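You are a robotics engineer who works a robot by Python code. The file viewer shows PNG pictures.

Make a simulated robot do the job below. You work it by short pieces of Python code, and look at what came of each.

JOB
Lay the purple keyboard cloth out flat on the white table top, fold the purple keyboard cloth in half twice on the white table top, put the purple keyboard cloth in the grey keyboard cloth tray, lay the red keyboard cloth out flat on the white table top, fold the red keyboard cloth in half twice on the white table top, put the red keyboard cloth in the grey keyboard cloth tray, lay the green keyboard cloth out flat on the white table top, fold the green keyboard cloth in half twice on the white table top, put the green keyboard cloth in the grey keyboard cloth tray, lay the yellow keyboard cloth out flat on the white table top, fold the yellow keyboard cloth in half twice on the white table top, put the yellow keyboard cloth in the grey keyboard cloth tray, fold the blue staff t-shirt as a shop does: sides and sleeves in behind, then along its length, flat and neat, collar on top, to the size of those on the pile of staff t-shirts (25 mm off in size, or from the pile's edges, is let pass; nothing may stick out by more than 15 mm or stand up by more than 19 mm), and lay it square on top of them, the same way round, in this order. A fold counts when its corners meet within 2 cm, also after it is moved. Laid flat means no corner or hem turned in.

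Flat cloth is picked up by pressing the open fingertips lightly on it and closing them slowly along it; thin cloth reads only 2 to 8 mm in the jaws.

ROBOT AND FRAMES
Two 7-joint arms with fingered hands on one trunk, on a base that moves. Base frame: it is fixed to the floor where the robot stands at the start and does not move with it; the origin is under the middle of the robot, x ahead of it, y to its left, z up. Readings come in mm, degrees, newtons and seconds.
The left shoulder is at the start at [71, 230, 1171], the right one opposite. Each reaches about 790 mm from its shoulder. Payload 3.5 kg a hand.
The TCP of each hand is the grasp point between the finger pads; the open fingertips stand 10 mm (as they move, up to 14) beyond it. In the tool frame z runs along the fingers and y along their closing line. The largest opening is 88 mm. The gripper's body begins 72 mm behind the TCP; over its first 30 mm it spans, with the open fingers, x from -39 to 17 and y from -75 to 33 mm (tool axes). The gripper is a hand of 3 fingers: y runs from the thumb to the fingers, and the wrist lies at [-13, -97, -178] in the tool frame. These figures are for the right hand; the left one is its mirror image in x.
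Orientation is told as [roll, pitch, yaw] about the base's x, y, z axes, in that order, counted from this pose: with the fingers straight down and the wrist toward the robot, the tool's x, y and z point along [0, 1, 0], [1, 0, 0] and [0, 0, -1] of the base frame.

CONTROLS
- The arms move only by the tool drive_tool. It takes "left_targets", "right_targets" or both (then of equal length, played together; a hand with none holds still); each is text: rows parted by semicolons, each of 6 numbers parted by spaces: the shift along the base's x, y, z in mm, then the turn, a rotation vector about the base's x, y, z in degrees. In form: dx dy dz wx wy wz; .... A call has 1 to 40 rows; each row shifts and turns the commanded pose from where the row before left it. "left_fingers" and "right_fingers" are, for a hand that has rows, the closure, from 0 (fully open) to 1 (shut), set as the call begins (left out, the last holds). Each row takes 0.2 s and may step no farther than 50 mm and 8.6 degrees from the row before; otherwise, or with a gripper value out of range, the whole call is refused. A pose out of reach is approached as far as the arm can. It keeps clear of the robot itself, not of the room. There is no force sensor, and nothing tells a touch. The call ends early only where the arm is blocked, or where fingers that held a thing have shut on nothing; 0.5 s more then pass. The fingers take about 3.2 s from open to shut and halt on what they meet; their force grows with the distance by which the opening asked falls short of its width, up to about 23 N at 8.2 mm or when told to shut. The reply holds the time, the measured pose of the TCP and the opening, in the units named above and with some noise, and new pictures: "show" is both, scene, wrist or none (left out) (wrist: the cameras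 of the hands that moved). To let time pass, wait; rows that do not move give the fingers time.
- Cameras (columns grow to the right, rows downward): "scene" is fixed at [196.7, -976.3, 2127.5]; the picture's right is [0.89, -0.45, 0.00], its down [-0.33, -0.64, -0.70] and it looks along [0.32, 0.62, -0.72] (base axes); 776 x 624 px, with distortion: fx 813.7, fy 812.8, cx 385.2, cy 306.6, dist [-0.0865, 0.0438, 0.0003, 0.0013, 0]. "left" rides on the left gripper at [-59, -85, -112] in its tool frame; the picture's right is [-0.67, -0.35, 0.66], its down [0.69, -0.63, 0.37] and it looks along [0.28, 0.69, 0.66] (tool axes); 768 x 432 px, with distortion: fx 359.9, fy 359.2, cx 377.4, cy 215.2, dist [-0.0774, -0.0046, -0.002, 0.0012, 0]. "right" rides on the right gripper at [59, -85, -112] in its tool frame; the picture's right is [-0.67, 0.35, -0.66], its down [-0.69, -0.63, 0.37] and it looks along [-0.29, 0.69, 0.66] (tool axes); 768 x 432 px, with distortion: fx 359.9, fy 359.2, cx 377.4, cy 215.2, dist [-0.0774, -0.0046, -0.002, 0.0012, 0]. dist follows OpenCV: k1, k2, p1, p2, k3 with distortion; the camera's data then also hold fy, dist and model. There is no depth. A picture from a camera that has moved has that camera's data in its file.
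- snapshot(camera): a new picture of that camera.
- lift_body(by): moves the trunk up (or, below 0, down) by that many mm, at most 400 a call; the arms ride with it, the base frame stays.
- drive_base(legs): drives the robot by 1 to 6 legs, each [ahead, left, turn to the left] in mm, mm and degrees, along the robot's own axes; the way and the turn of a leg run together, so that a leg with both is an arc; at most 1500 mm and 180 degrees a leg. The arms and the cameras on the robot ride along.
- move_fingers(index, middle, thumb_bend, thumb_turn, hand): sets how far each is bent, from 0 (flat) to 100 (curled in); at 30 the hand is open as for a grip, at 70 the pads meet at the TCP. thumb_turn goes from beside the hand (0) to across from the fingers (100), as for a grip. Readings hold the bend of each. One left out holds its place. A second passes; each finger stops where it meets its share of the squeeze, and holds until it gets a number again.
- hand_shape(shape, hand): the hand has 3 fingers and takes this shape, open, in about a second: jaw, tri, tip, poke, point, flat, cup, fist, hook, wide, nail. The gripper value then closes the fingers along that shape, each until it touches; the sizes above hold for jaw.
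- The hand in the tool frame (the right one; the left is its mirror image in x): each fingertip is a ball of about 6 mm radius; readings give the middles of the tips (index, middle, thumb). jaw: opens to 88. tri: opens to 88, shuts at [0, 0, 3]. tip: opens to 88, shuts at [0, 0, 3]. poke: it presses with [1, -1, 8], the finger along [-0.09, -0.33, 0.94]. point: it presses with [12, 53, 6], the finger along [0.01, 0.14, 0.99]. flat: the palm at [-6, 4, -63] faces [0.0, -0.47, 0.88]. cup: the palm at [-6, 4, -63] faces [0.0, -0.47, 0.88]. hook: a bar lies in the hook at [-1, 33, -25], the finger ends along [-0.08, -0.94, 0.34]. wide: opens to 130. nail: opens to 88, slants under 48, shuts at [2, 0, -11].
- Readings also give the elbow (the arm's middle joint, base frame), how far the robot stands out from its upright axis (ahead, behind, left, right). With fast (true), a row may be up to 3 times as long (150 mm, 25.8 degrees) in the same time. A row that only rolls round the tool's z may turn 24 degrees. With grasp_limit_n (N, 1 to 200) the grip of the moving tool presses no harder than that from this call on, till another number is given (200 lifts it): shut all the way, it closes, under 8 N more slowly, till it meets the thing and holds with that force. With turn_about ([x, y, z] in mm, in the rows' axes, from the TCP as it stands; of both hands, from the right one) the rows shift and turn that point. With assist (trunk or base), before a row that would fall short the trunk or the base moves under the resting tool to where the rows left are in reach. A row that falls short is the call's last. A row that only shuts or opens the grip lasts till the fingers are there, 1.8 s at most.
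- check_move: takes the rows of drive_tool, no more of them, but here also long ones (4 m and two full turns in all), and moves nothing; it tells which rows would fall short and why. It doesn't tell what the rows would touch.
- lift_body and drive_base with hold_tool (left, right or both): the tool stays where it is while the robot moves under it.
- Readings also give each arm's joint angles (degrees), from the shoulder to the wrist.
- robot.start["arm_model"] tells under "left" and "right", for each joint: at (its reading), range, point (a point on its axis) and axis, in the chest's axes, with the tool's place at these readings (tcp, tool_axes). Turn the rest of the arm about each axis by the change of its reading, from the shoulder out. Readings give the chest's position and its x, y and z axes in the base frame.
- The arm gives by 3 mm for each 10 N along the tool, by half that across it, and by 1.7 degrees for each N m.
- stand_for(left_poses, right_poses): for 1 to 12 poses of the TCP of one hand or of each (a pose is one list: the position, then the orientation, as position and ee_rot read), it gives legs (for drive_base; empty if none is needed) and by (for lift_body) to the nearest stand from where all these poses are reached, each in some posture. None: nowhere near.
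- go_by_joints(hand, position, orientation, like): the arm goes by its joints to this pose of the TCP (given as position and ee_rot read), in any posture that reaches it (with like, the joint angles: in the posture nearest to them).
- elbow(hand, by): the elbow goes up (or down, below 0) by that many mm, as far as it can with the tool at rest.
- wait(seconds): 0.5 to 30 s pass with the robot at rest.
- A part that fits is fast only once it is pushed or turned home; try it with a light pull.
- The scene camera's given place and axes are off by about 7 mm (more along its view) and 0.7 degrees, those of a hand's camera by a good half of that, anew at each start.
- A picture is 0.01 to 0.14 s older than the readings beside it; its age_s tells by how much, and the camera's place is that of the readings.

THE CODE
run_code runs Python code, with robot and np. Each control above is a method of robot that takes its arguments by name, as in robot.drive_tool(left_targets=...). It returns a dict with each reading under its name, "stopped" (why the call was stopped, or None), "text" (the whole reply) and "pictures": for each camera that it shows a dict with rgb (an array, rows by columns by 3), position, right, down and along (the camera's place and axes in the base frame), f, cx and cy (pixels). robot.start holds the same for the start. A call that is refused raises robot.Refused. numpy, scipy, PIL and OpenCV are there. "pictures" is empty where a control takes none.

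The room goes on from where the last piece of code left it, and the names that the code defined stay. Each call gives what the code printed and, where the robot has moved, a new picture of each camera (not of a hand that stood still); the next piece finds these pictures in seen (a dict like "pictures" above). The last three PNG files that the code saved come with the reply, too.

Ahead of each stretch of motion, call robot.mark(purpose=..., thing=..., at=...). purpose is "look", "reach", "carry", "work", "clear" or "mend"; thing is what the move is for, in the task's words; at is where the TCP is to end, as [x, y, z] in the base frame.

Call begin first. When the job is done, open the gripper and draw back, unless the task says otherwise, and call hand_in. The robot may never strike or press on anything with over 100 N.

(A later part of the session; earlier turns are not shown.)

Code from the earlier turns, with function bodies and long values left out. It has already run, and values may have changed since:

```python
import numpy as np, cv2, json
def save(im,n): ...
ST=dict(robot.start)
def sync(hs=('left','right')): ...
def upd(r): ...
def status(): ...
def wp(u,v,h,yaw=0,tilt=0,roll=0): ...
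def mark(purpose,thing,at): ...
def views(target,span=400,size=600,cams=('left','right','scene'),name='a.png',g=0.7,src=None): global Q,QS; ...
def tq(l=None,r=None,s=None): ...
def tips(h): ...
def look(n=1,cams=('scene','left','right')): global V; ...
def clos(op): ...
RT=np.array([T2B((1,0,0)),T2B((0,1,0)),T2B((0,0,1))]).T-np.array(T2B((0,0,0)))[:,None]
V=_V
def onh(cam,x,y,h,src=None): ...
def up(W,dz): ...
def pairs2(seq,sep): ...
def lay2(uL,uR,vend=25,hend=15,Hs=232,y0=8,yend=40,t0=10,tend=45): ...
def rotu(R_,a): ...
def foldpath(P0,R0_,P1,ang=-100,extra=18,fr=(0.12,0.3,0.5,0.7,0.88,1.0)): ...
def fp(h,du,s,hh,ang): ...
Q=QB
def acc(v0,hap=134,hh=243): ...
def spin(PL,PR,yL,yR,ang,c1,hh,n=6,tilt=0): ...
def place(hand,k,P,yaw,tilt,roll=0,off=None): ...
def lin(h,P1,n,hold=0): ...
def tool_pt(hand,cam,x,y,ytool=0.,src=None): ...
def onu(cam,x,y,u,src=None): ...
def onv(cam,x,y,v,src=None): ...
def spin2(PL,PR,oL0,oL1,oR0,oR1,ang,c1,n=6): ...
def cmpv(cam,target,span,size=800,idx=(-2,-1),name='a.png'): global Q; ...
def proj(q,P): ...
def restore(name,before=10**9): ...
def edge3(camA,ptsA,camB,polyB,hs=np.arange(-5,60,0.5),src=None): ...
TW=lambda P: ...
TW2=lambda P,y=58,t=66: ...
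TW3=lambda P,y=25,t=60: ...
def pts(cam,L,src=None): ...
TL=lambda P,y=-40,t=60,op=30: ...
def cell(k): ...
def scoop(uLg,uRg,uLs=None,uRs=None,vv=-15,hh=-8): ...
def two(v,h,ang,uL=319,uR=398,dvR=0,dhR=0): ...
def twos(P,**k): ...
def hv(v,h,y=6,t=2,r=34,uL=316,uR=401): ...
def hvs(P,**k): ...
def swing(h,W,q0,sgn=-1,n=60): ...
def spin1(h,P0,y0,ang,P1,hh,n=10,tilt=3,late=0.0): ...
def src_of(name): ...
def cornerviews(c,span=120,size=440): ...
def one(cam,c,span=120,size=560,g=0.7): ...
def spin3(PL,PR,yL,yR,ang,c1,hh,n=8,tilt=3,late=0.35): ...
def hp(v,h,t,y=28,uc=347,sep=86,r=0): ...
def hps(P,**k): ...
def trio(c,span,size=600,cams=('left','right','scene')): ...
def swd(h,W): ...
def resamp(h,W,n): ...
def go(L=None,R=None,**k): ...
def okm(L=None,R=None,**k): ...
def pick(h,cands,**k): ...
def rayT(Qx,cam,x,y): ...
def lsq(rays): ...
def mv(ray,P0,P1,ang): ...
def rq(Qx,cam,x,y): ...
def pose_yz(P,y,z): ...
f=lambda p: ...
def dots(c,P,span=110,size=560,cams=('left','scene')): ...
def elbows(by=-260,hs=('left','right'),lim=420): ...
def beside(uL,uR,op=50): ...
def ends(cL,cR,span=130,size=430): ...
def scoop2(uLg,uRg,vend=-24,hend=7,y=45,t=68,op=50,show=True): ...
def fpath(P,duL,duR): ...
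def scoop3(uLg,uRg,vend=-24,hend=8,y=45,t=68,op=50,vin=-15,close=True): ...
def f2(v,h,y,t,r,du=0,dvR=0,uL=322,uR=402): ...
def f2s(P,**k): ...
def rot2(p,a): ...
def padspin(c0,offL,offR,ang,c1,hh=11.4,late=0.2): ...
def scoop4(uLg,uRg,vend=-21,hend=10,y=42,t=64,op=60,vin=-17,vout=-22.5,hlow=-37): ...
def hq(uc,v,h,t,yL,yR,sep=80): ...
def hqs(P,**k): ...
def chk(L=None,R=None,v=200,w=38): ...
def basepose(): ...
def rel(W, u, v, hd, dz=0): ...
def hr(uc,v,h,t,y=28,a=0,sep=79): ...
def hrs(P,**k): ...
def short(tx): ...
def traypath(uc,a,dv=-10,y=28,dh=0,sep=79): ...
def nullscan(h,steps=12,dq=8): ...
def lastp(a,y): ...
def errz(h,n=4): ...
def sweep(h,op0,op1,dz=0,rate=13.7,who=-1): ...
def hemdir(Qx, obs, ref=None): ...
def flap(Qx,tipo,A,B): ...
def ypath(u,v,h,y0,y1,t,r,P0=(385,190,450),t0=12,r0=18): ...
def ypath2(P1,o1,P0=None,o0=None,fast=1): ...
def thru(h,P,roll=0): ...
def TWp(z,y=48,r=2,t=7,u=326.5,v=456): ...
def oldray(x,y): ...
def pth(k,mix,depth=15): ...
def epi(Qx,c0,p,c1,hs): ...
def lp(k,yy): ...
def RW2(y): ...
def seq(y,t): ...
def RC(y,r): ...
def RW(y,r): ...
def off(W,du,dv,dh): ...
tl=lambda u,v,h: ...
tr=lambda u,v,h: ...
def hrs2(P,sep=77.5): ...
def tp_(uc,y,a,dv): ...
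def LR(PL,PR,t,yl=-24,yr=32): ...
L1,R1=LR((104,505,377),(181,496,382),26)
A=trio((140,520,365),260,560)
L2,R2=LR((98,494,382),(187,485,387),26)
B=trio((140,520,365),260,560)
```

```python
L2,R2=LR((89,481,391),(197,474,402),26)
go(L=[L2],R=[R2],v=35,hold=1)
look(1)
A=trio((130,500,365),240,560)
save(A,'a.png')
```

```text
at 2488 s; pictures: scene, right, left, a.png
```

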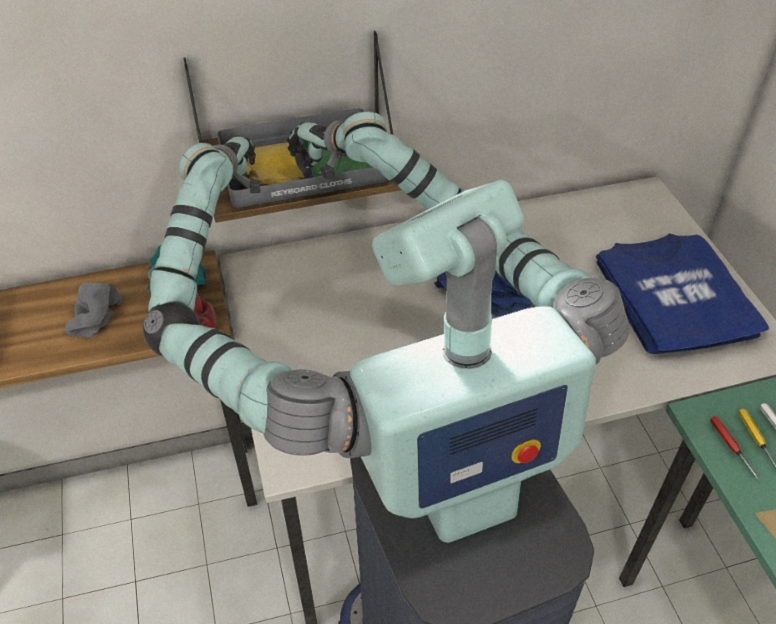

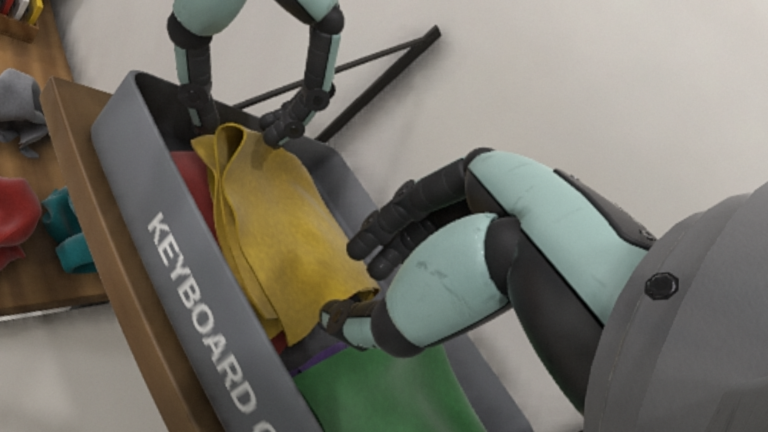

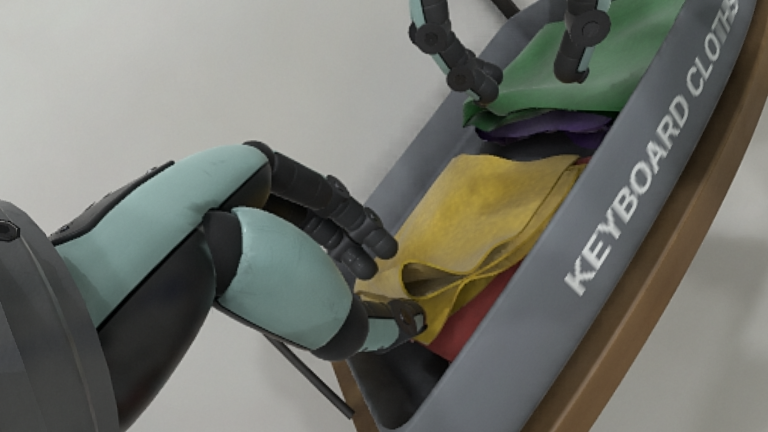

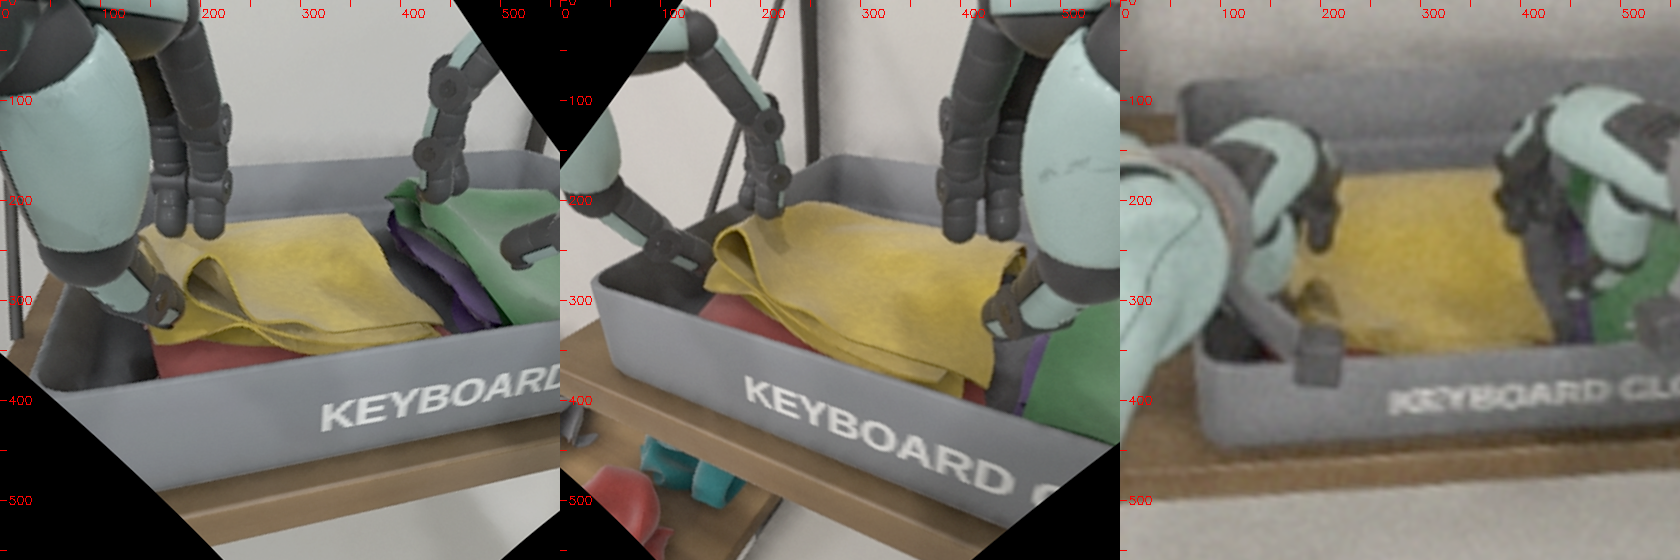

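```python
La,Ra=LR((80,470,420),(203,466,425),20)
Lb,Rb=wp(70,476,455,-20,6,0),wp(200,476,455,28,8,0)
print(chk([La,Lb],[Ra,Rb],70,30)[:2])
go(L=[La,Lb],R=[Ra,Rb],lf=clos(34),rf=clos(34),v=70,w=30,hold=2)
look(2)
views((135,500,358),span=230,size=880,cams=('left','right'),name='a.png')
save(one('scene',(200,530,355),360,700),'b.png')
```

```text
(True, 6)
at 2490 s; pictures: scene, right, left, a.png, b.png
```

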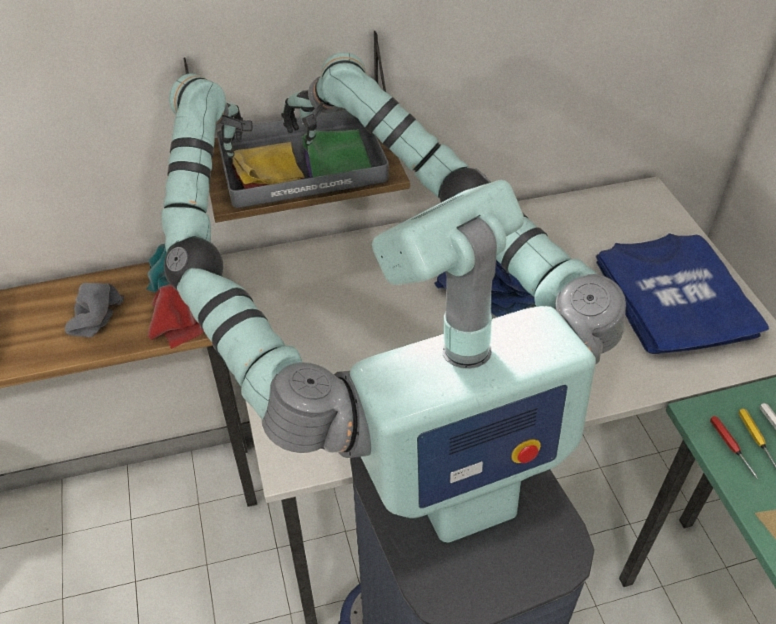

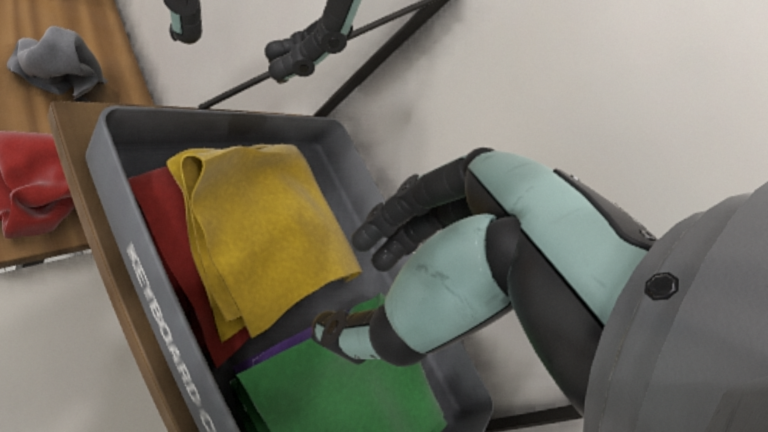

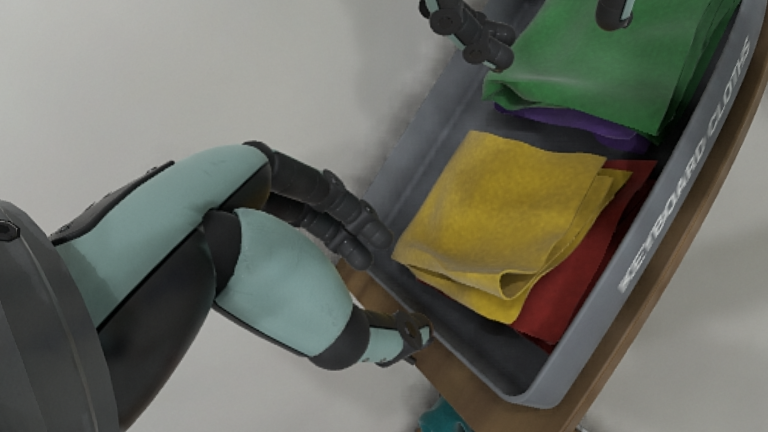

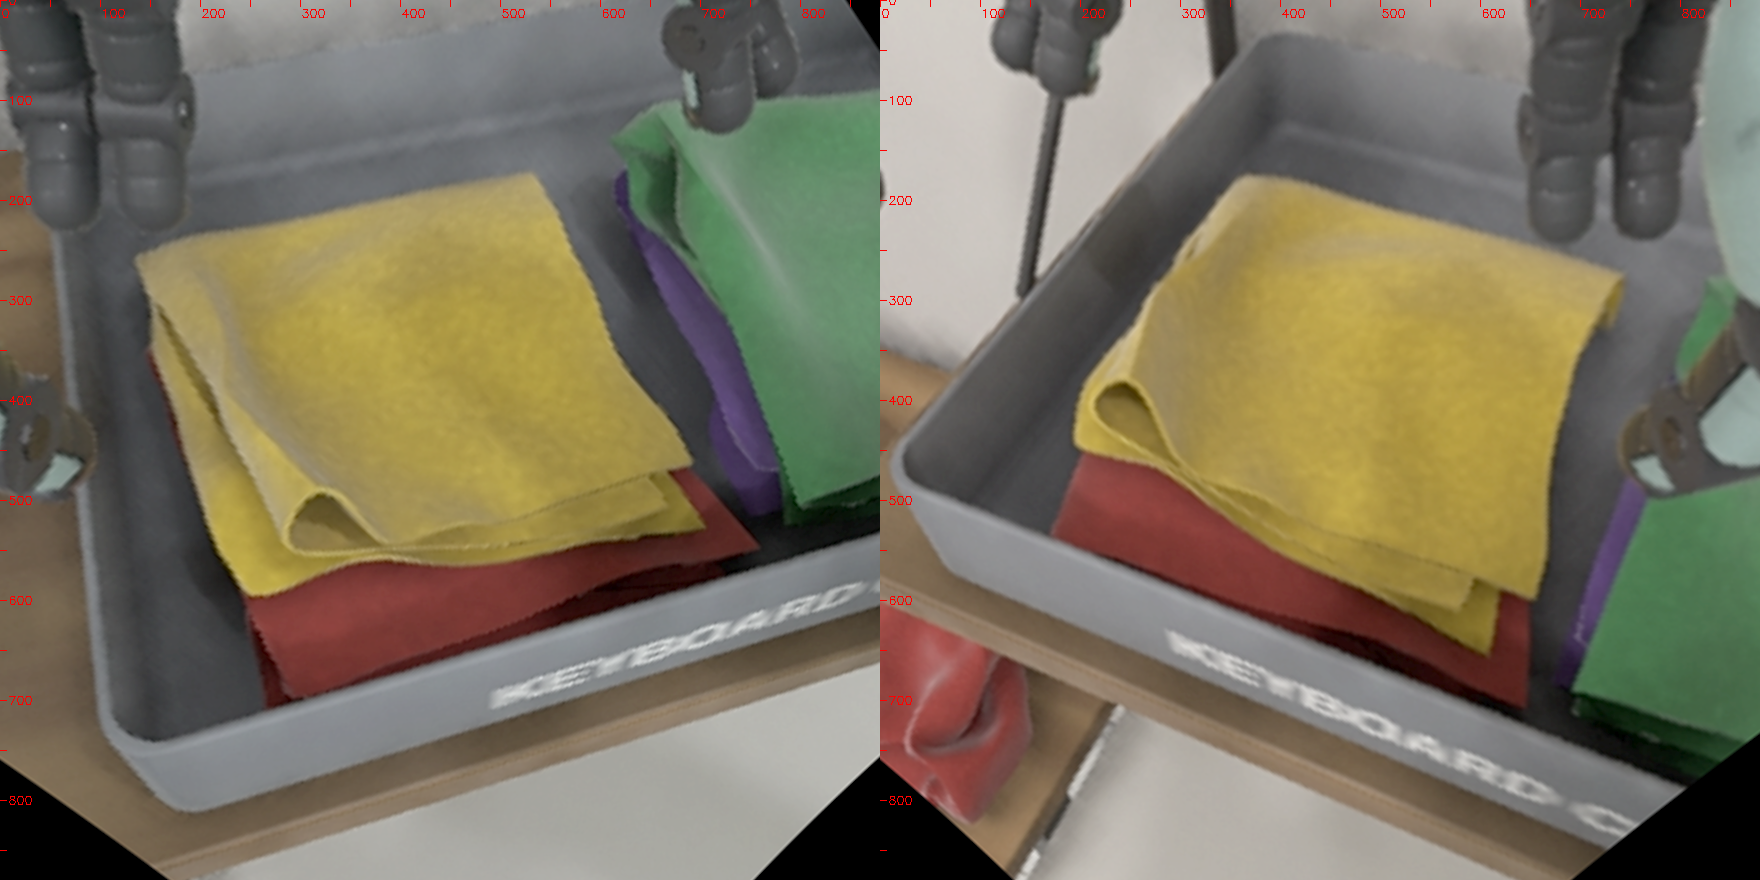

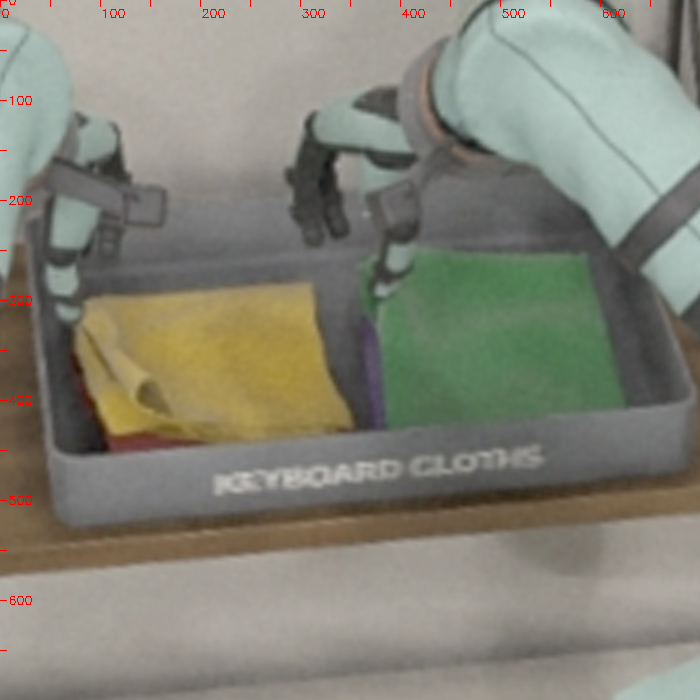

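```python
P_={'top':tq(l=(692,465),r=(657,598)),'2nd':tq(l=(667,511),r=(586,610)),'3rd':tq(l=(704,529),r=(610,655)),
'loop_top':tq(l=(320,491),r=(243,382)),'loop_left':tq(l=(286,535),r=(215,405)),'low_crease':tq(l=(247,596),r=(197,443)),
'redR':tq(l=(760,548),r=(648,706)),'redL':tq(l=(290,696),r=(174,535)),'farL':tq(l=(138,258),r=(362,177)),'farR':tq(l=(533,174),r=(742,274))}
for k,v_ in P_.items(): print(k,v_)
views((185,480,352),span=80,size=800,cams=('left','right'),name='a.png',g=0.6)
QA=Q
views((90,490,362),span=80,size=800,cams=('left','right'),name='b.png',g=0.6)
QB=Q
```

```text
top (array([199.6, 480.6, 349.2]), [2.0, 2.0])
2nd (array([185.1, 467.6, 353.7]), [2.5, 2.5])
3rd (array([193.7, 461.6, 349.4]), [2.1, 2.1])
loop_top (array([ 99.9, 470.3, 395.1]), [0.6, 0.6])
loop_left (array([ 91. , 469. , 384.1]), [0.8, 0.8])
low_crease (array([ 78.8, 471. , 360. ]), [1.4, 1.4])
redR (array([205.1, 453. , 348.8]), [2.4, 2.4])
redL (array([ 83. , 449.2, 349.4]), [1.9, 1.9])
farL (array([ 67.7, 590.1, 359. ]), [0.2, 0.2])
farR (array([193.3, 588.4, 362.6]), [0.4, 0.4])
at 2490 s; pictures: a.png, b.png
```

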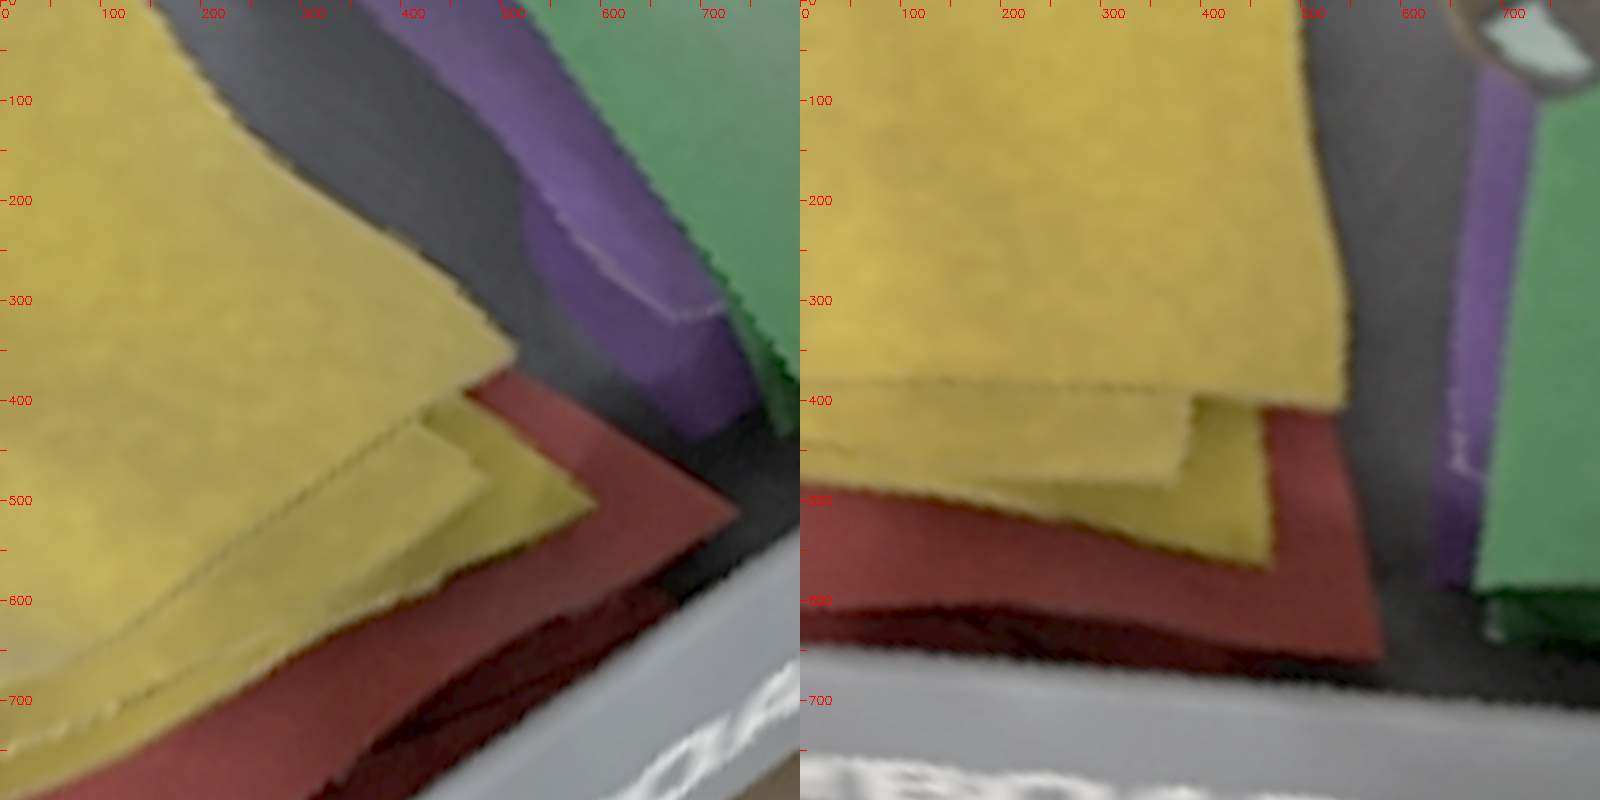

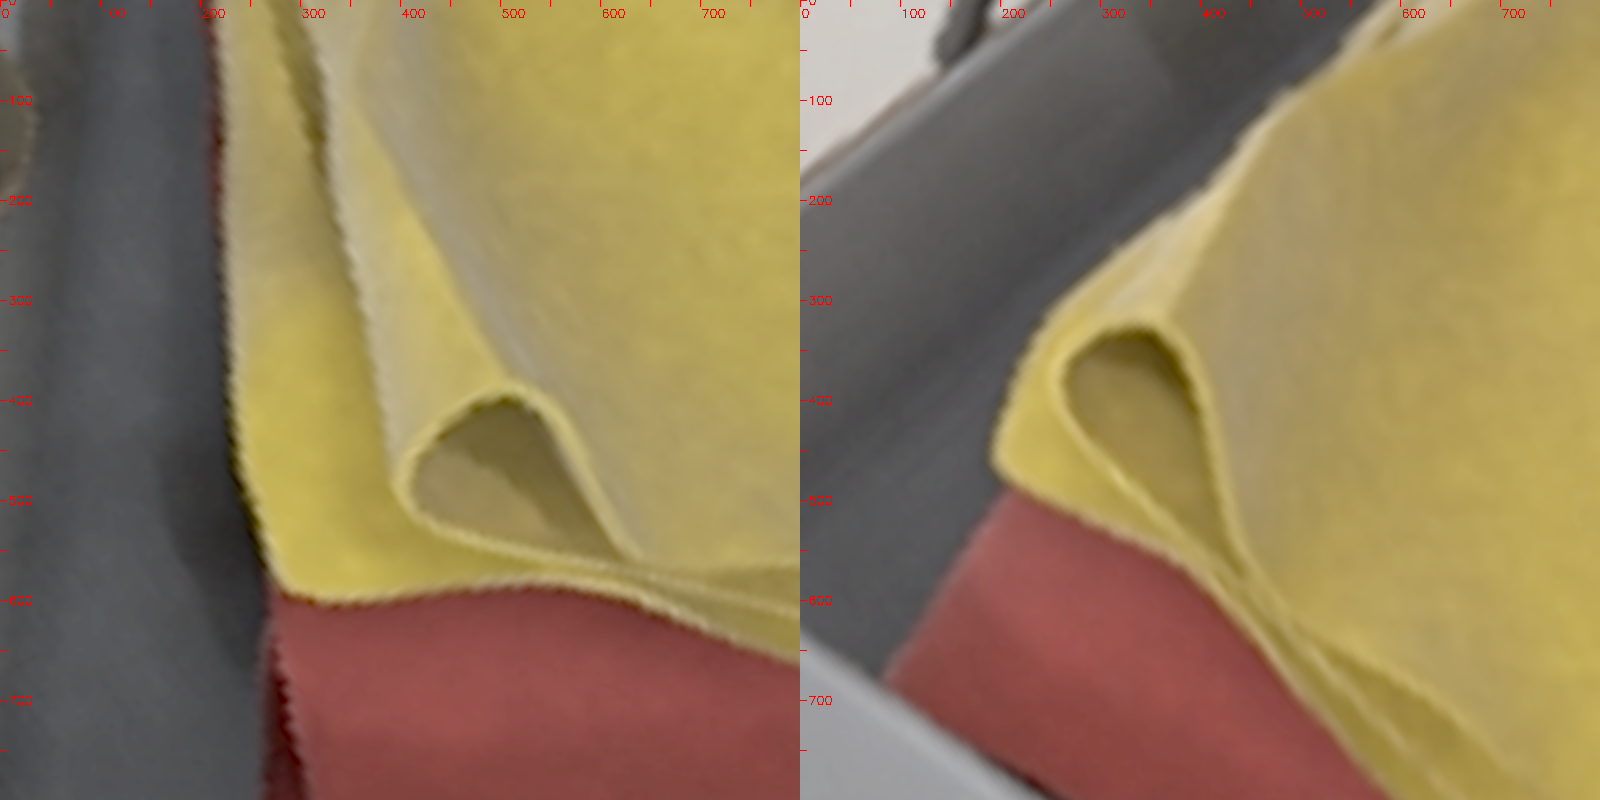

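```python
mark('mend','yellow keyboard cloth',(180,470,350))
r=robot.hand_shape(shape='poke',hand='right'); upd(r); sync()
tp=tips('right'); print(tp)
print(src_of('tips')); print(src_of('meas')); print(src_of('go_old')[:1500])
```

```text
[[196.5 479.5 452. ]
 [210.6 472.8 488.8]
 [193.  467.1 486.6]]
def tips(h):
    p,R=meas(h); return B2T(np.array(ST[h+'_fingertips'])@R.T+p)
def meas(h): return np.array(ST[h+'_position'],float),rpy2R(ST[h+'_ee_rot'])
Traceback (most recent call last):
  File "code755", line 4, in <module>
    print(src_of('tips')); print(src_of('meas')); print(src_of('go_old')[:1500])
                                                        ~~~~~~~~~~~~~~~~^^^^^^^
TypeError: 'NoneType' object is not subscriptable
at 2492 s; pictures: scene, right
```

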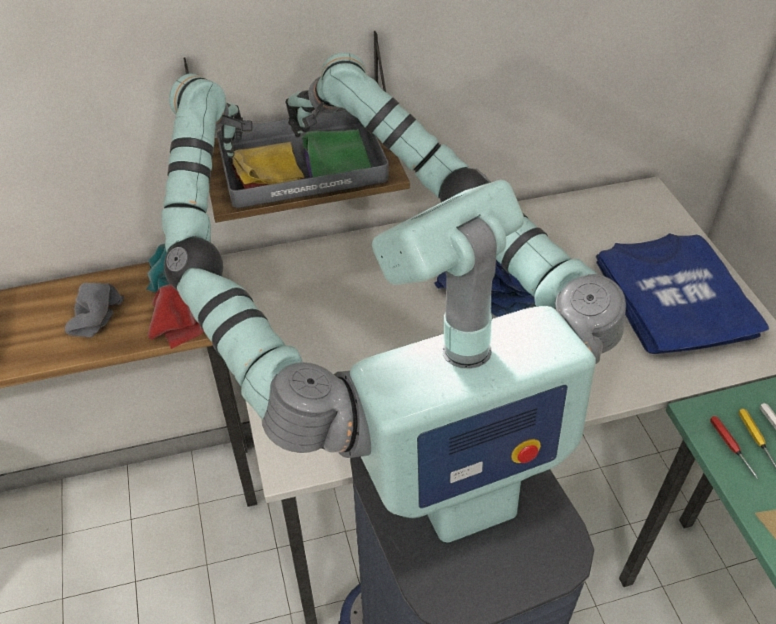

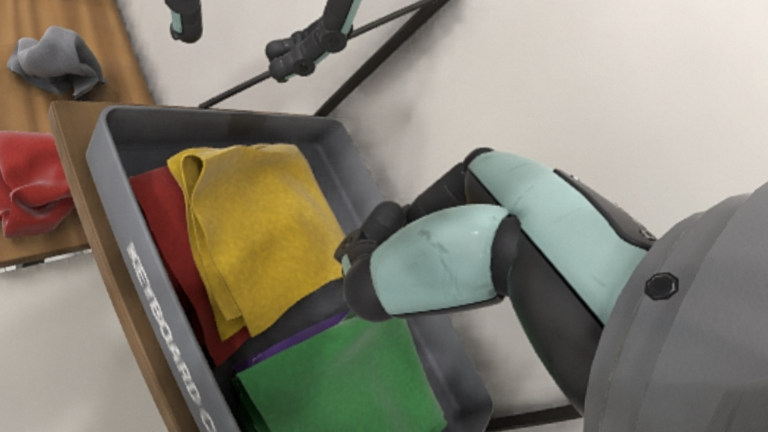

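```python
PK=np.array(ST['right_fingertips'])[0].copy(); print(PK)
def pokew(P,yaw,tilt,roll=0):
    W=wp(0,0,0,yaw,tilt,roll); M=RT.T@W[1]
    return wp(*(np.array(P,float)-M@PK),yaw,tilt,roll)
Ls=[wp(92,482,425,-20,5,0),wp(106,484,403,-20,4,0)]
Rs=[pokew((186,474,410),42,4),pokew((180,470.5,366),48,2)]
print(chk(Ls,Rs,70,30)[:2])
go(L=Ls,R=Rs,lf=1.0,v=70,w=30,hold=2)
status(); print(tips('right'),tips('left'))
look(1)
views((150,485,358),span=200,size=800,cams=('left','right'),name='a.png')
```

```text
[1.2 4.6 3.7]
(True, 8)
left T [106.3 483.8 403.1] ytr [-19.6   3.7   0.1] open 0.0 err [ 0.3 -0.2  0.1] elbow [-23.9 133.9 456. ] q [ 92.  36. -40.  53.  94. -91.  32.]
right T [184.  469.5 369.5] ytr [47.7  2.   0. ] open 0.0 err [-0.3  1.3 -0. ] elbow [421.7 177.  456. ] q [100.   5. -18.  28.  71. -88.  16.]
t 2494.3 base [ 316.9 -180.3] 6.3 chest [ 314.8 -180.5  412.3] bow 5.6 [-268.0, 187.0] stopped None
[[182.2 467.8 366.7]
 [192.4 473.  407.8]
 [183.6 463.6 404.5]] [[114.3 486.4 399.4]
 [ 97.3 488.2 400. ]
 [105.5 486.8 402.1]]
at 2494 s; pictures: scene, right, left, a.png
```

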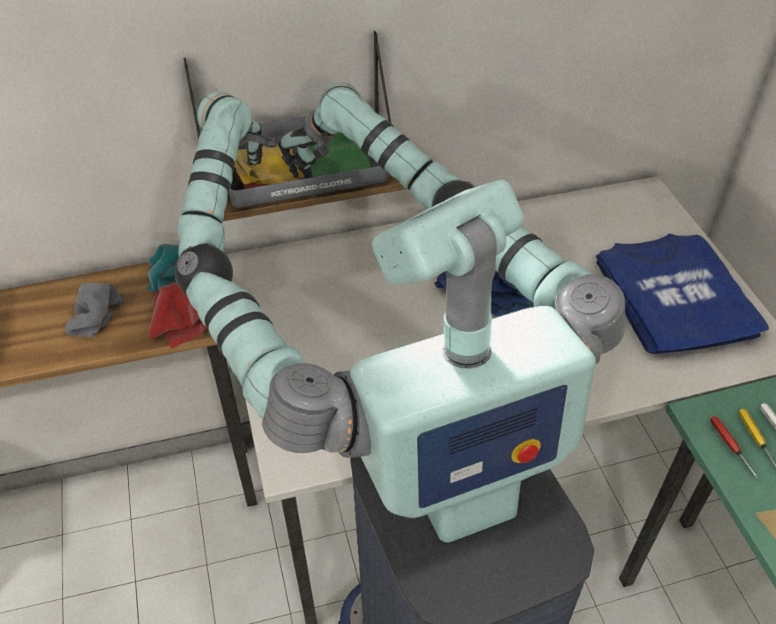

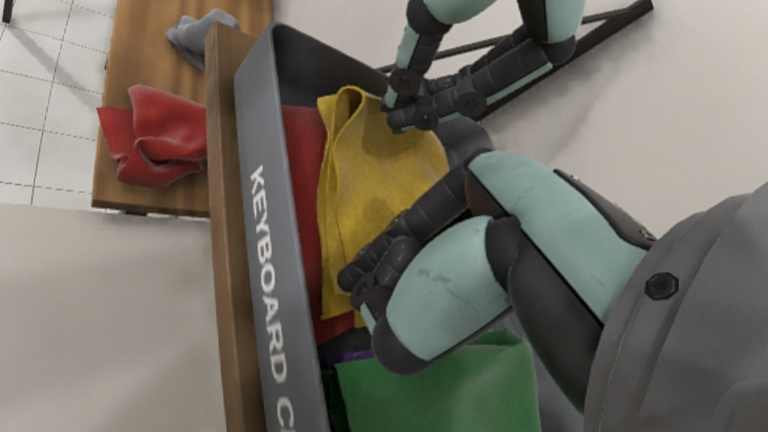

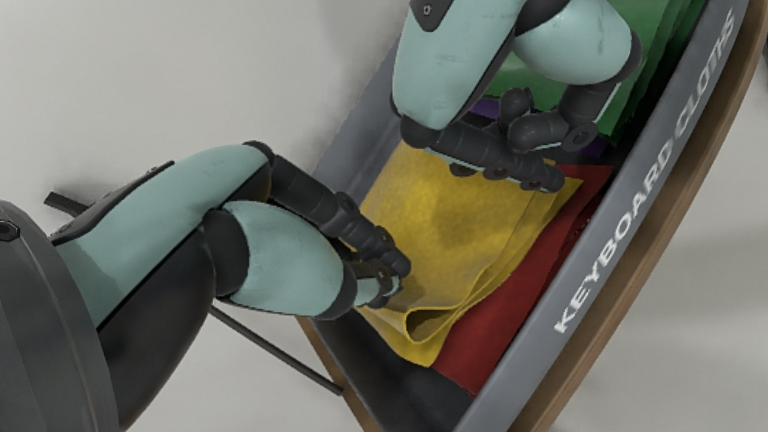

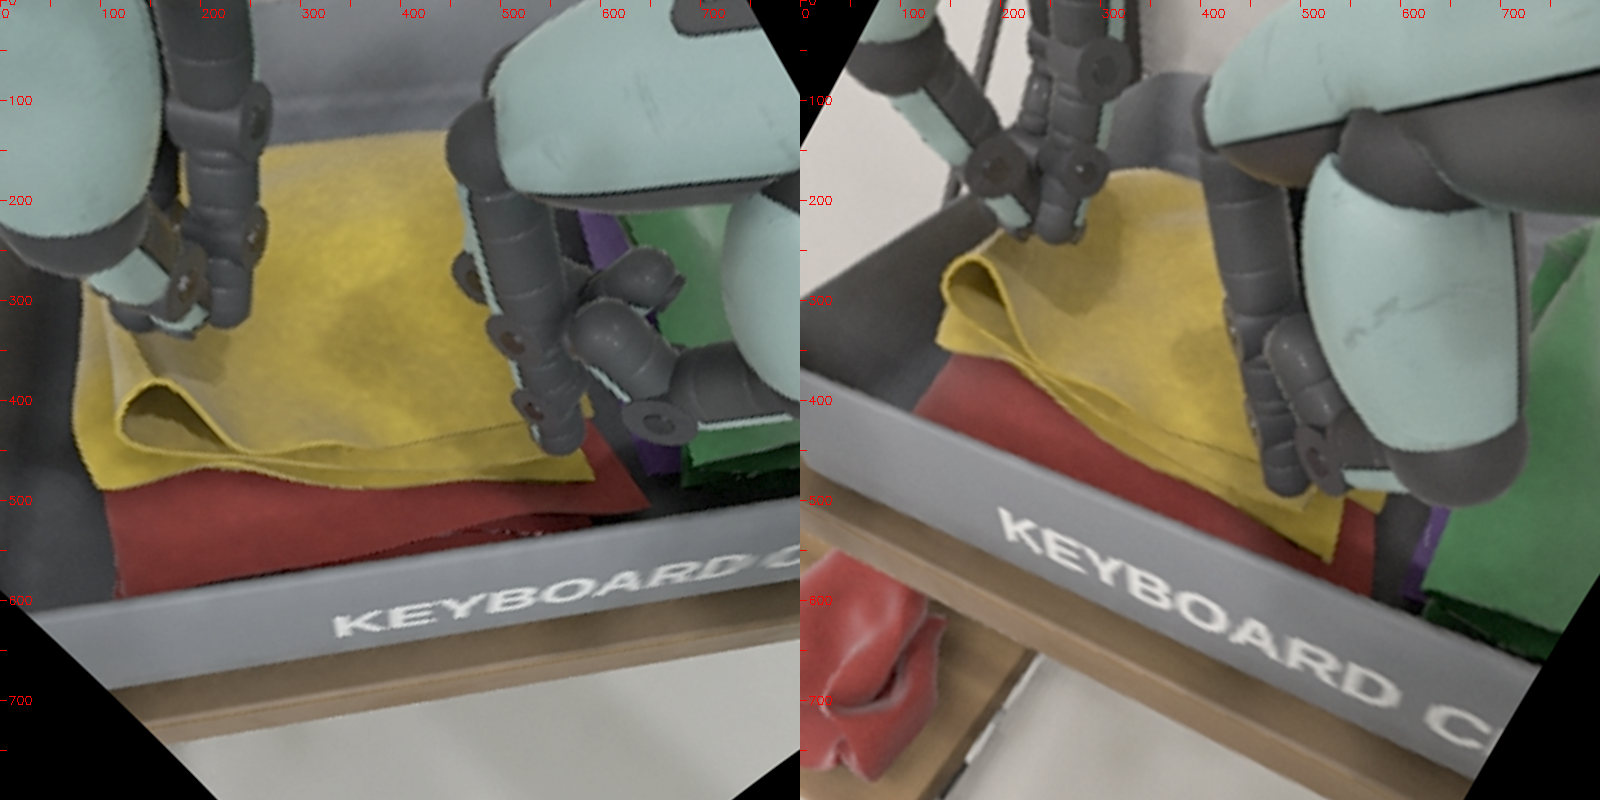

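```python
PK=np.array(ST['right_fingertips'])[0].copy(); print(PK)
go(R=[pokew((180,470.5,347),48,2)],v=25,hold=1)
print(tips('right')[0],errz('right'))
look(1); A=np.hstack([one(c,(150,480,355),190,700) for c in('left','right')])
go(L=[wp(104,484,390,-20,4,0),wp(96,483,370,-20,4,0),wp(93,483,352.5,-20,4,0)],v=30,hold=2)
print(tips('left'),errz('left'))
look(1); B=np.hstack([one(c,(150,480,355),190,700) for c in('left','right')])
save(np.vstack([A,B]),'a.png')
```

```text
[2.5 0.  2.8]
[180.2 471.3 348. ] [-0.7  0.5  0.5]
[[ 99.8 481.6 352. ]
 [ 84.7 485.4 351. ]
 [ 95.8 489.7 355.6]] [ 0.5 -1.   0.9]
at 2499 s; pictures: scene, right, left, a.png
```

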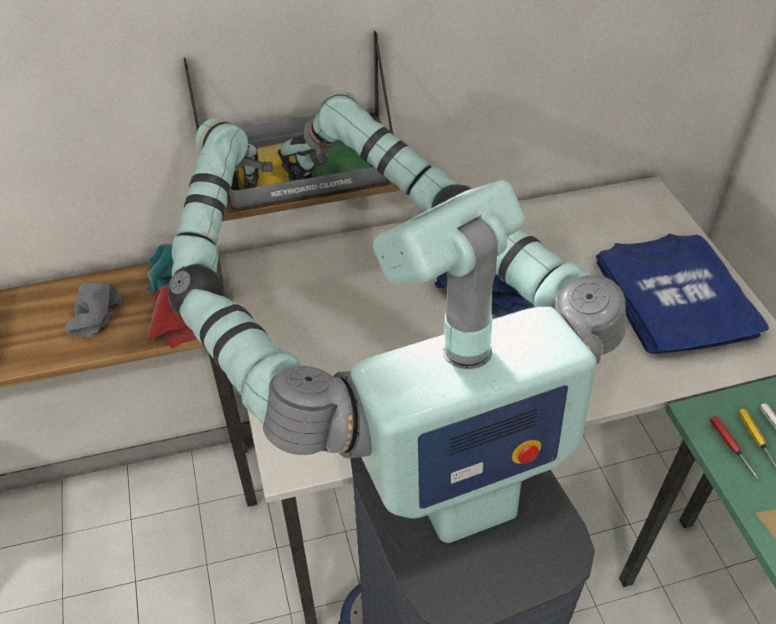

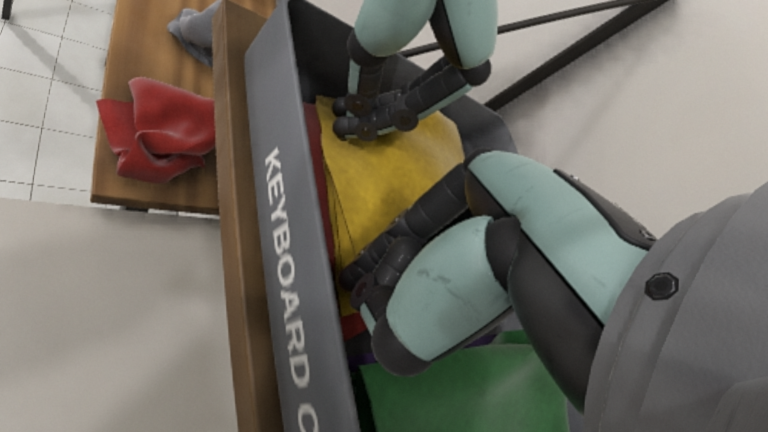

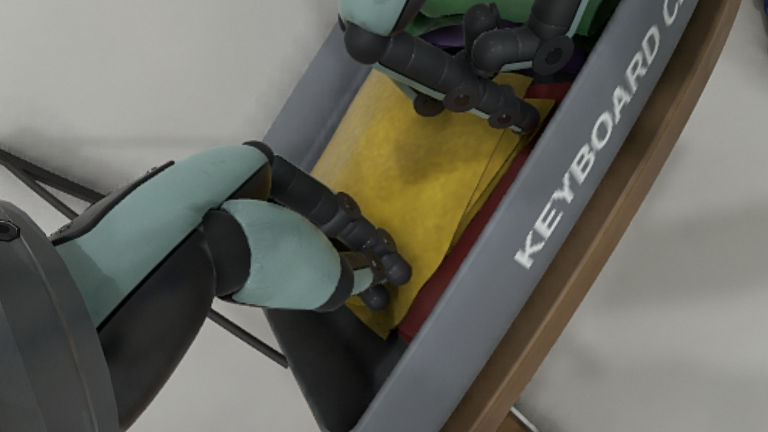

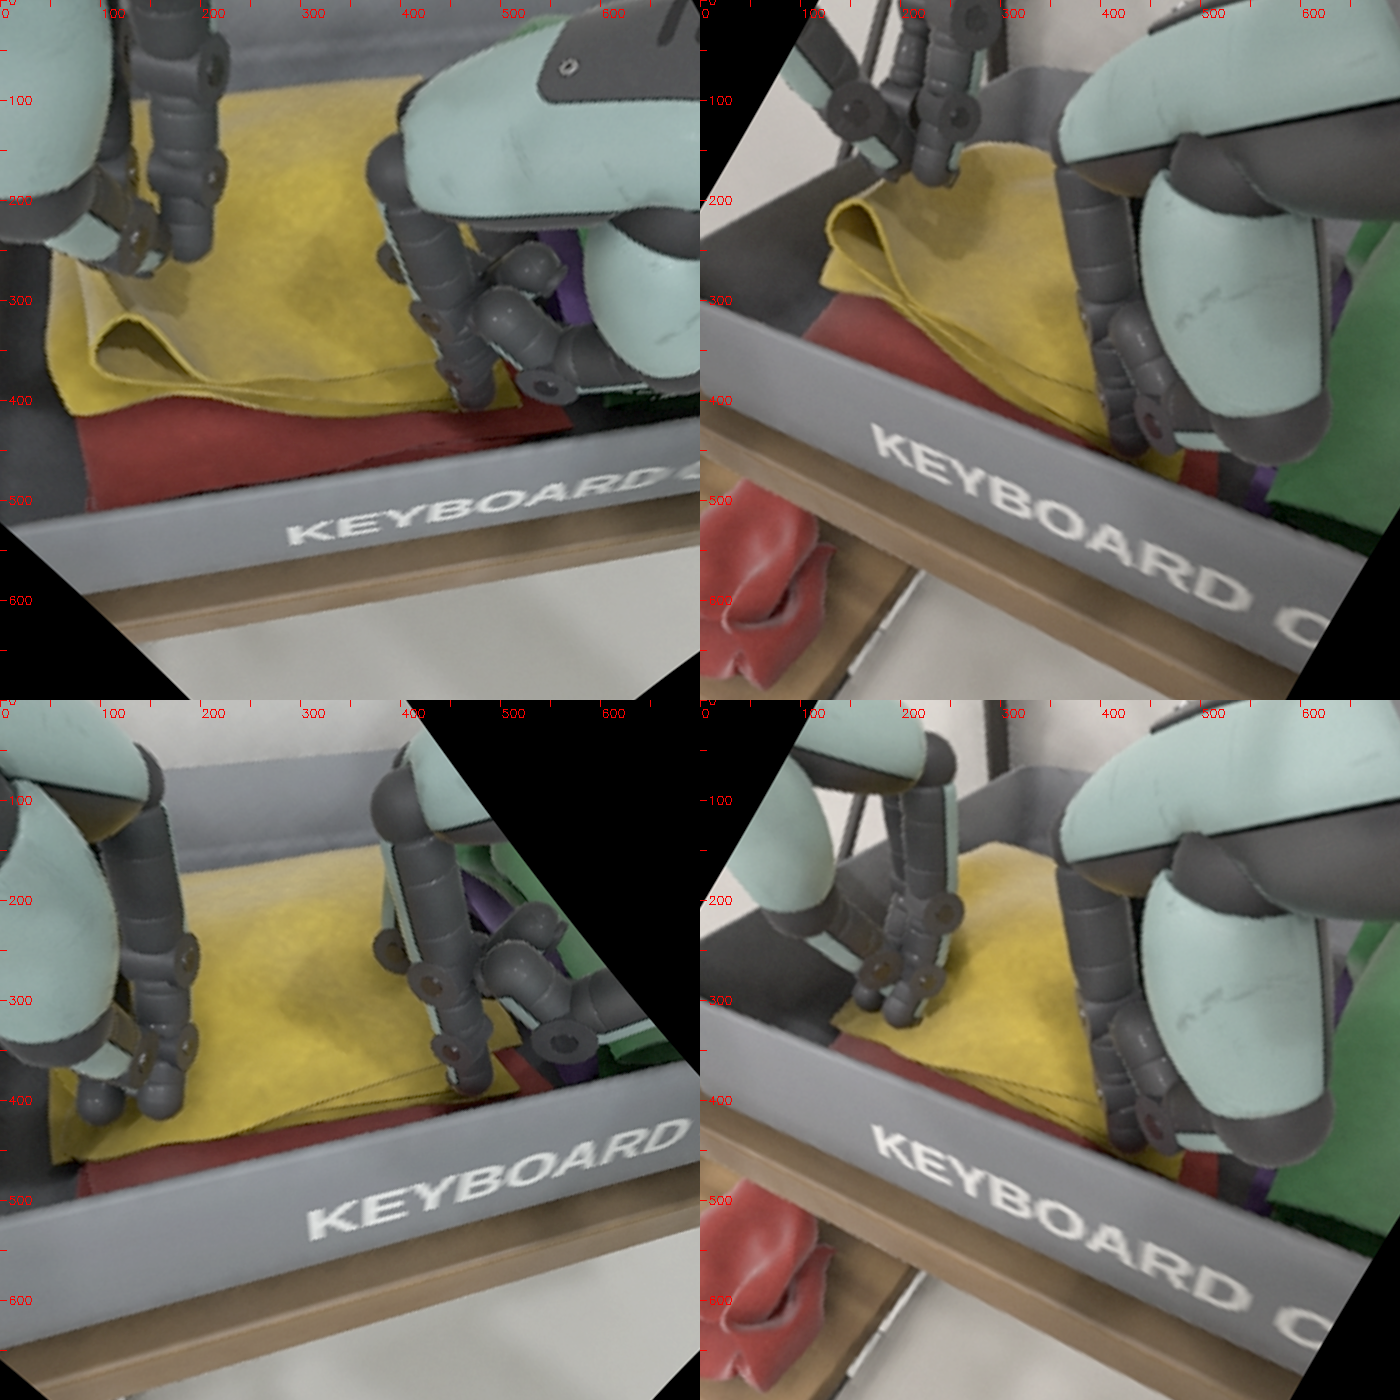

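```python
views((150,480,355),span=190,size=700,cams=('left','right'),name='b.png')
print('L4',onh('left',521,343,347,Q),'L2',onh('left',519,389,344,Q),'crease',onh('left',53,462,346,Q))
go(L=[wp(87,480,352.5,-20,4,0)],v=15,hold=2)
print(tips('left'),errz('left'))
look(1)
views((150,480,355),span=190,size=800,cams=('left','right'),name='a.png')
```

```text
L4 [201.7 477.  347. ] L2 [194.2 462.9 344. ] crease [ 72. 471. 346.]
[[ 92.  479.4 350.6]
 [ 78.5 482.4 350.2]
 [ 89.1 488.3 355. ]] [ 0.3 -1.   0.1]
at 2502 s; pictures: scene, left, b.png, a.png
```

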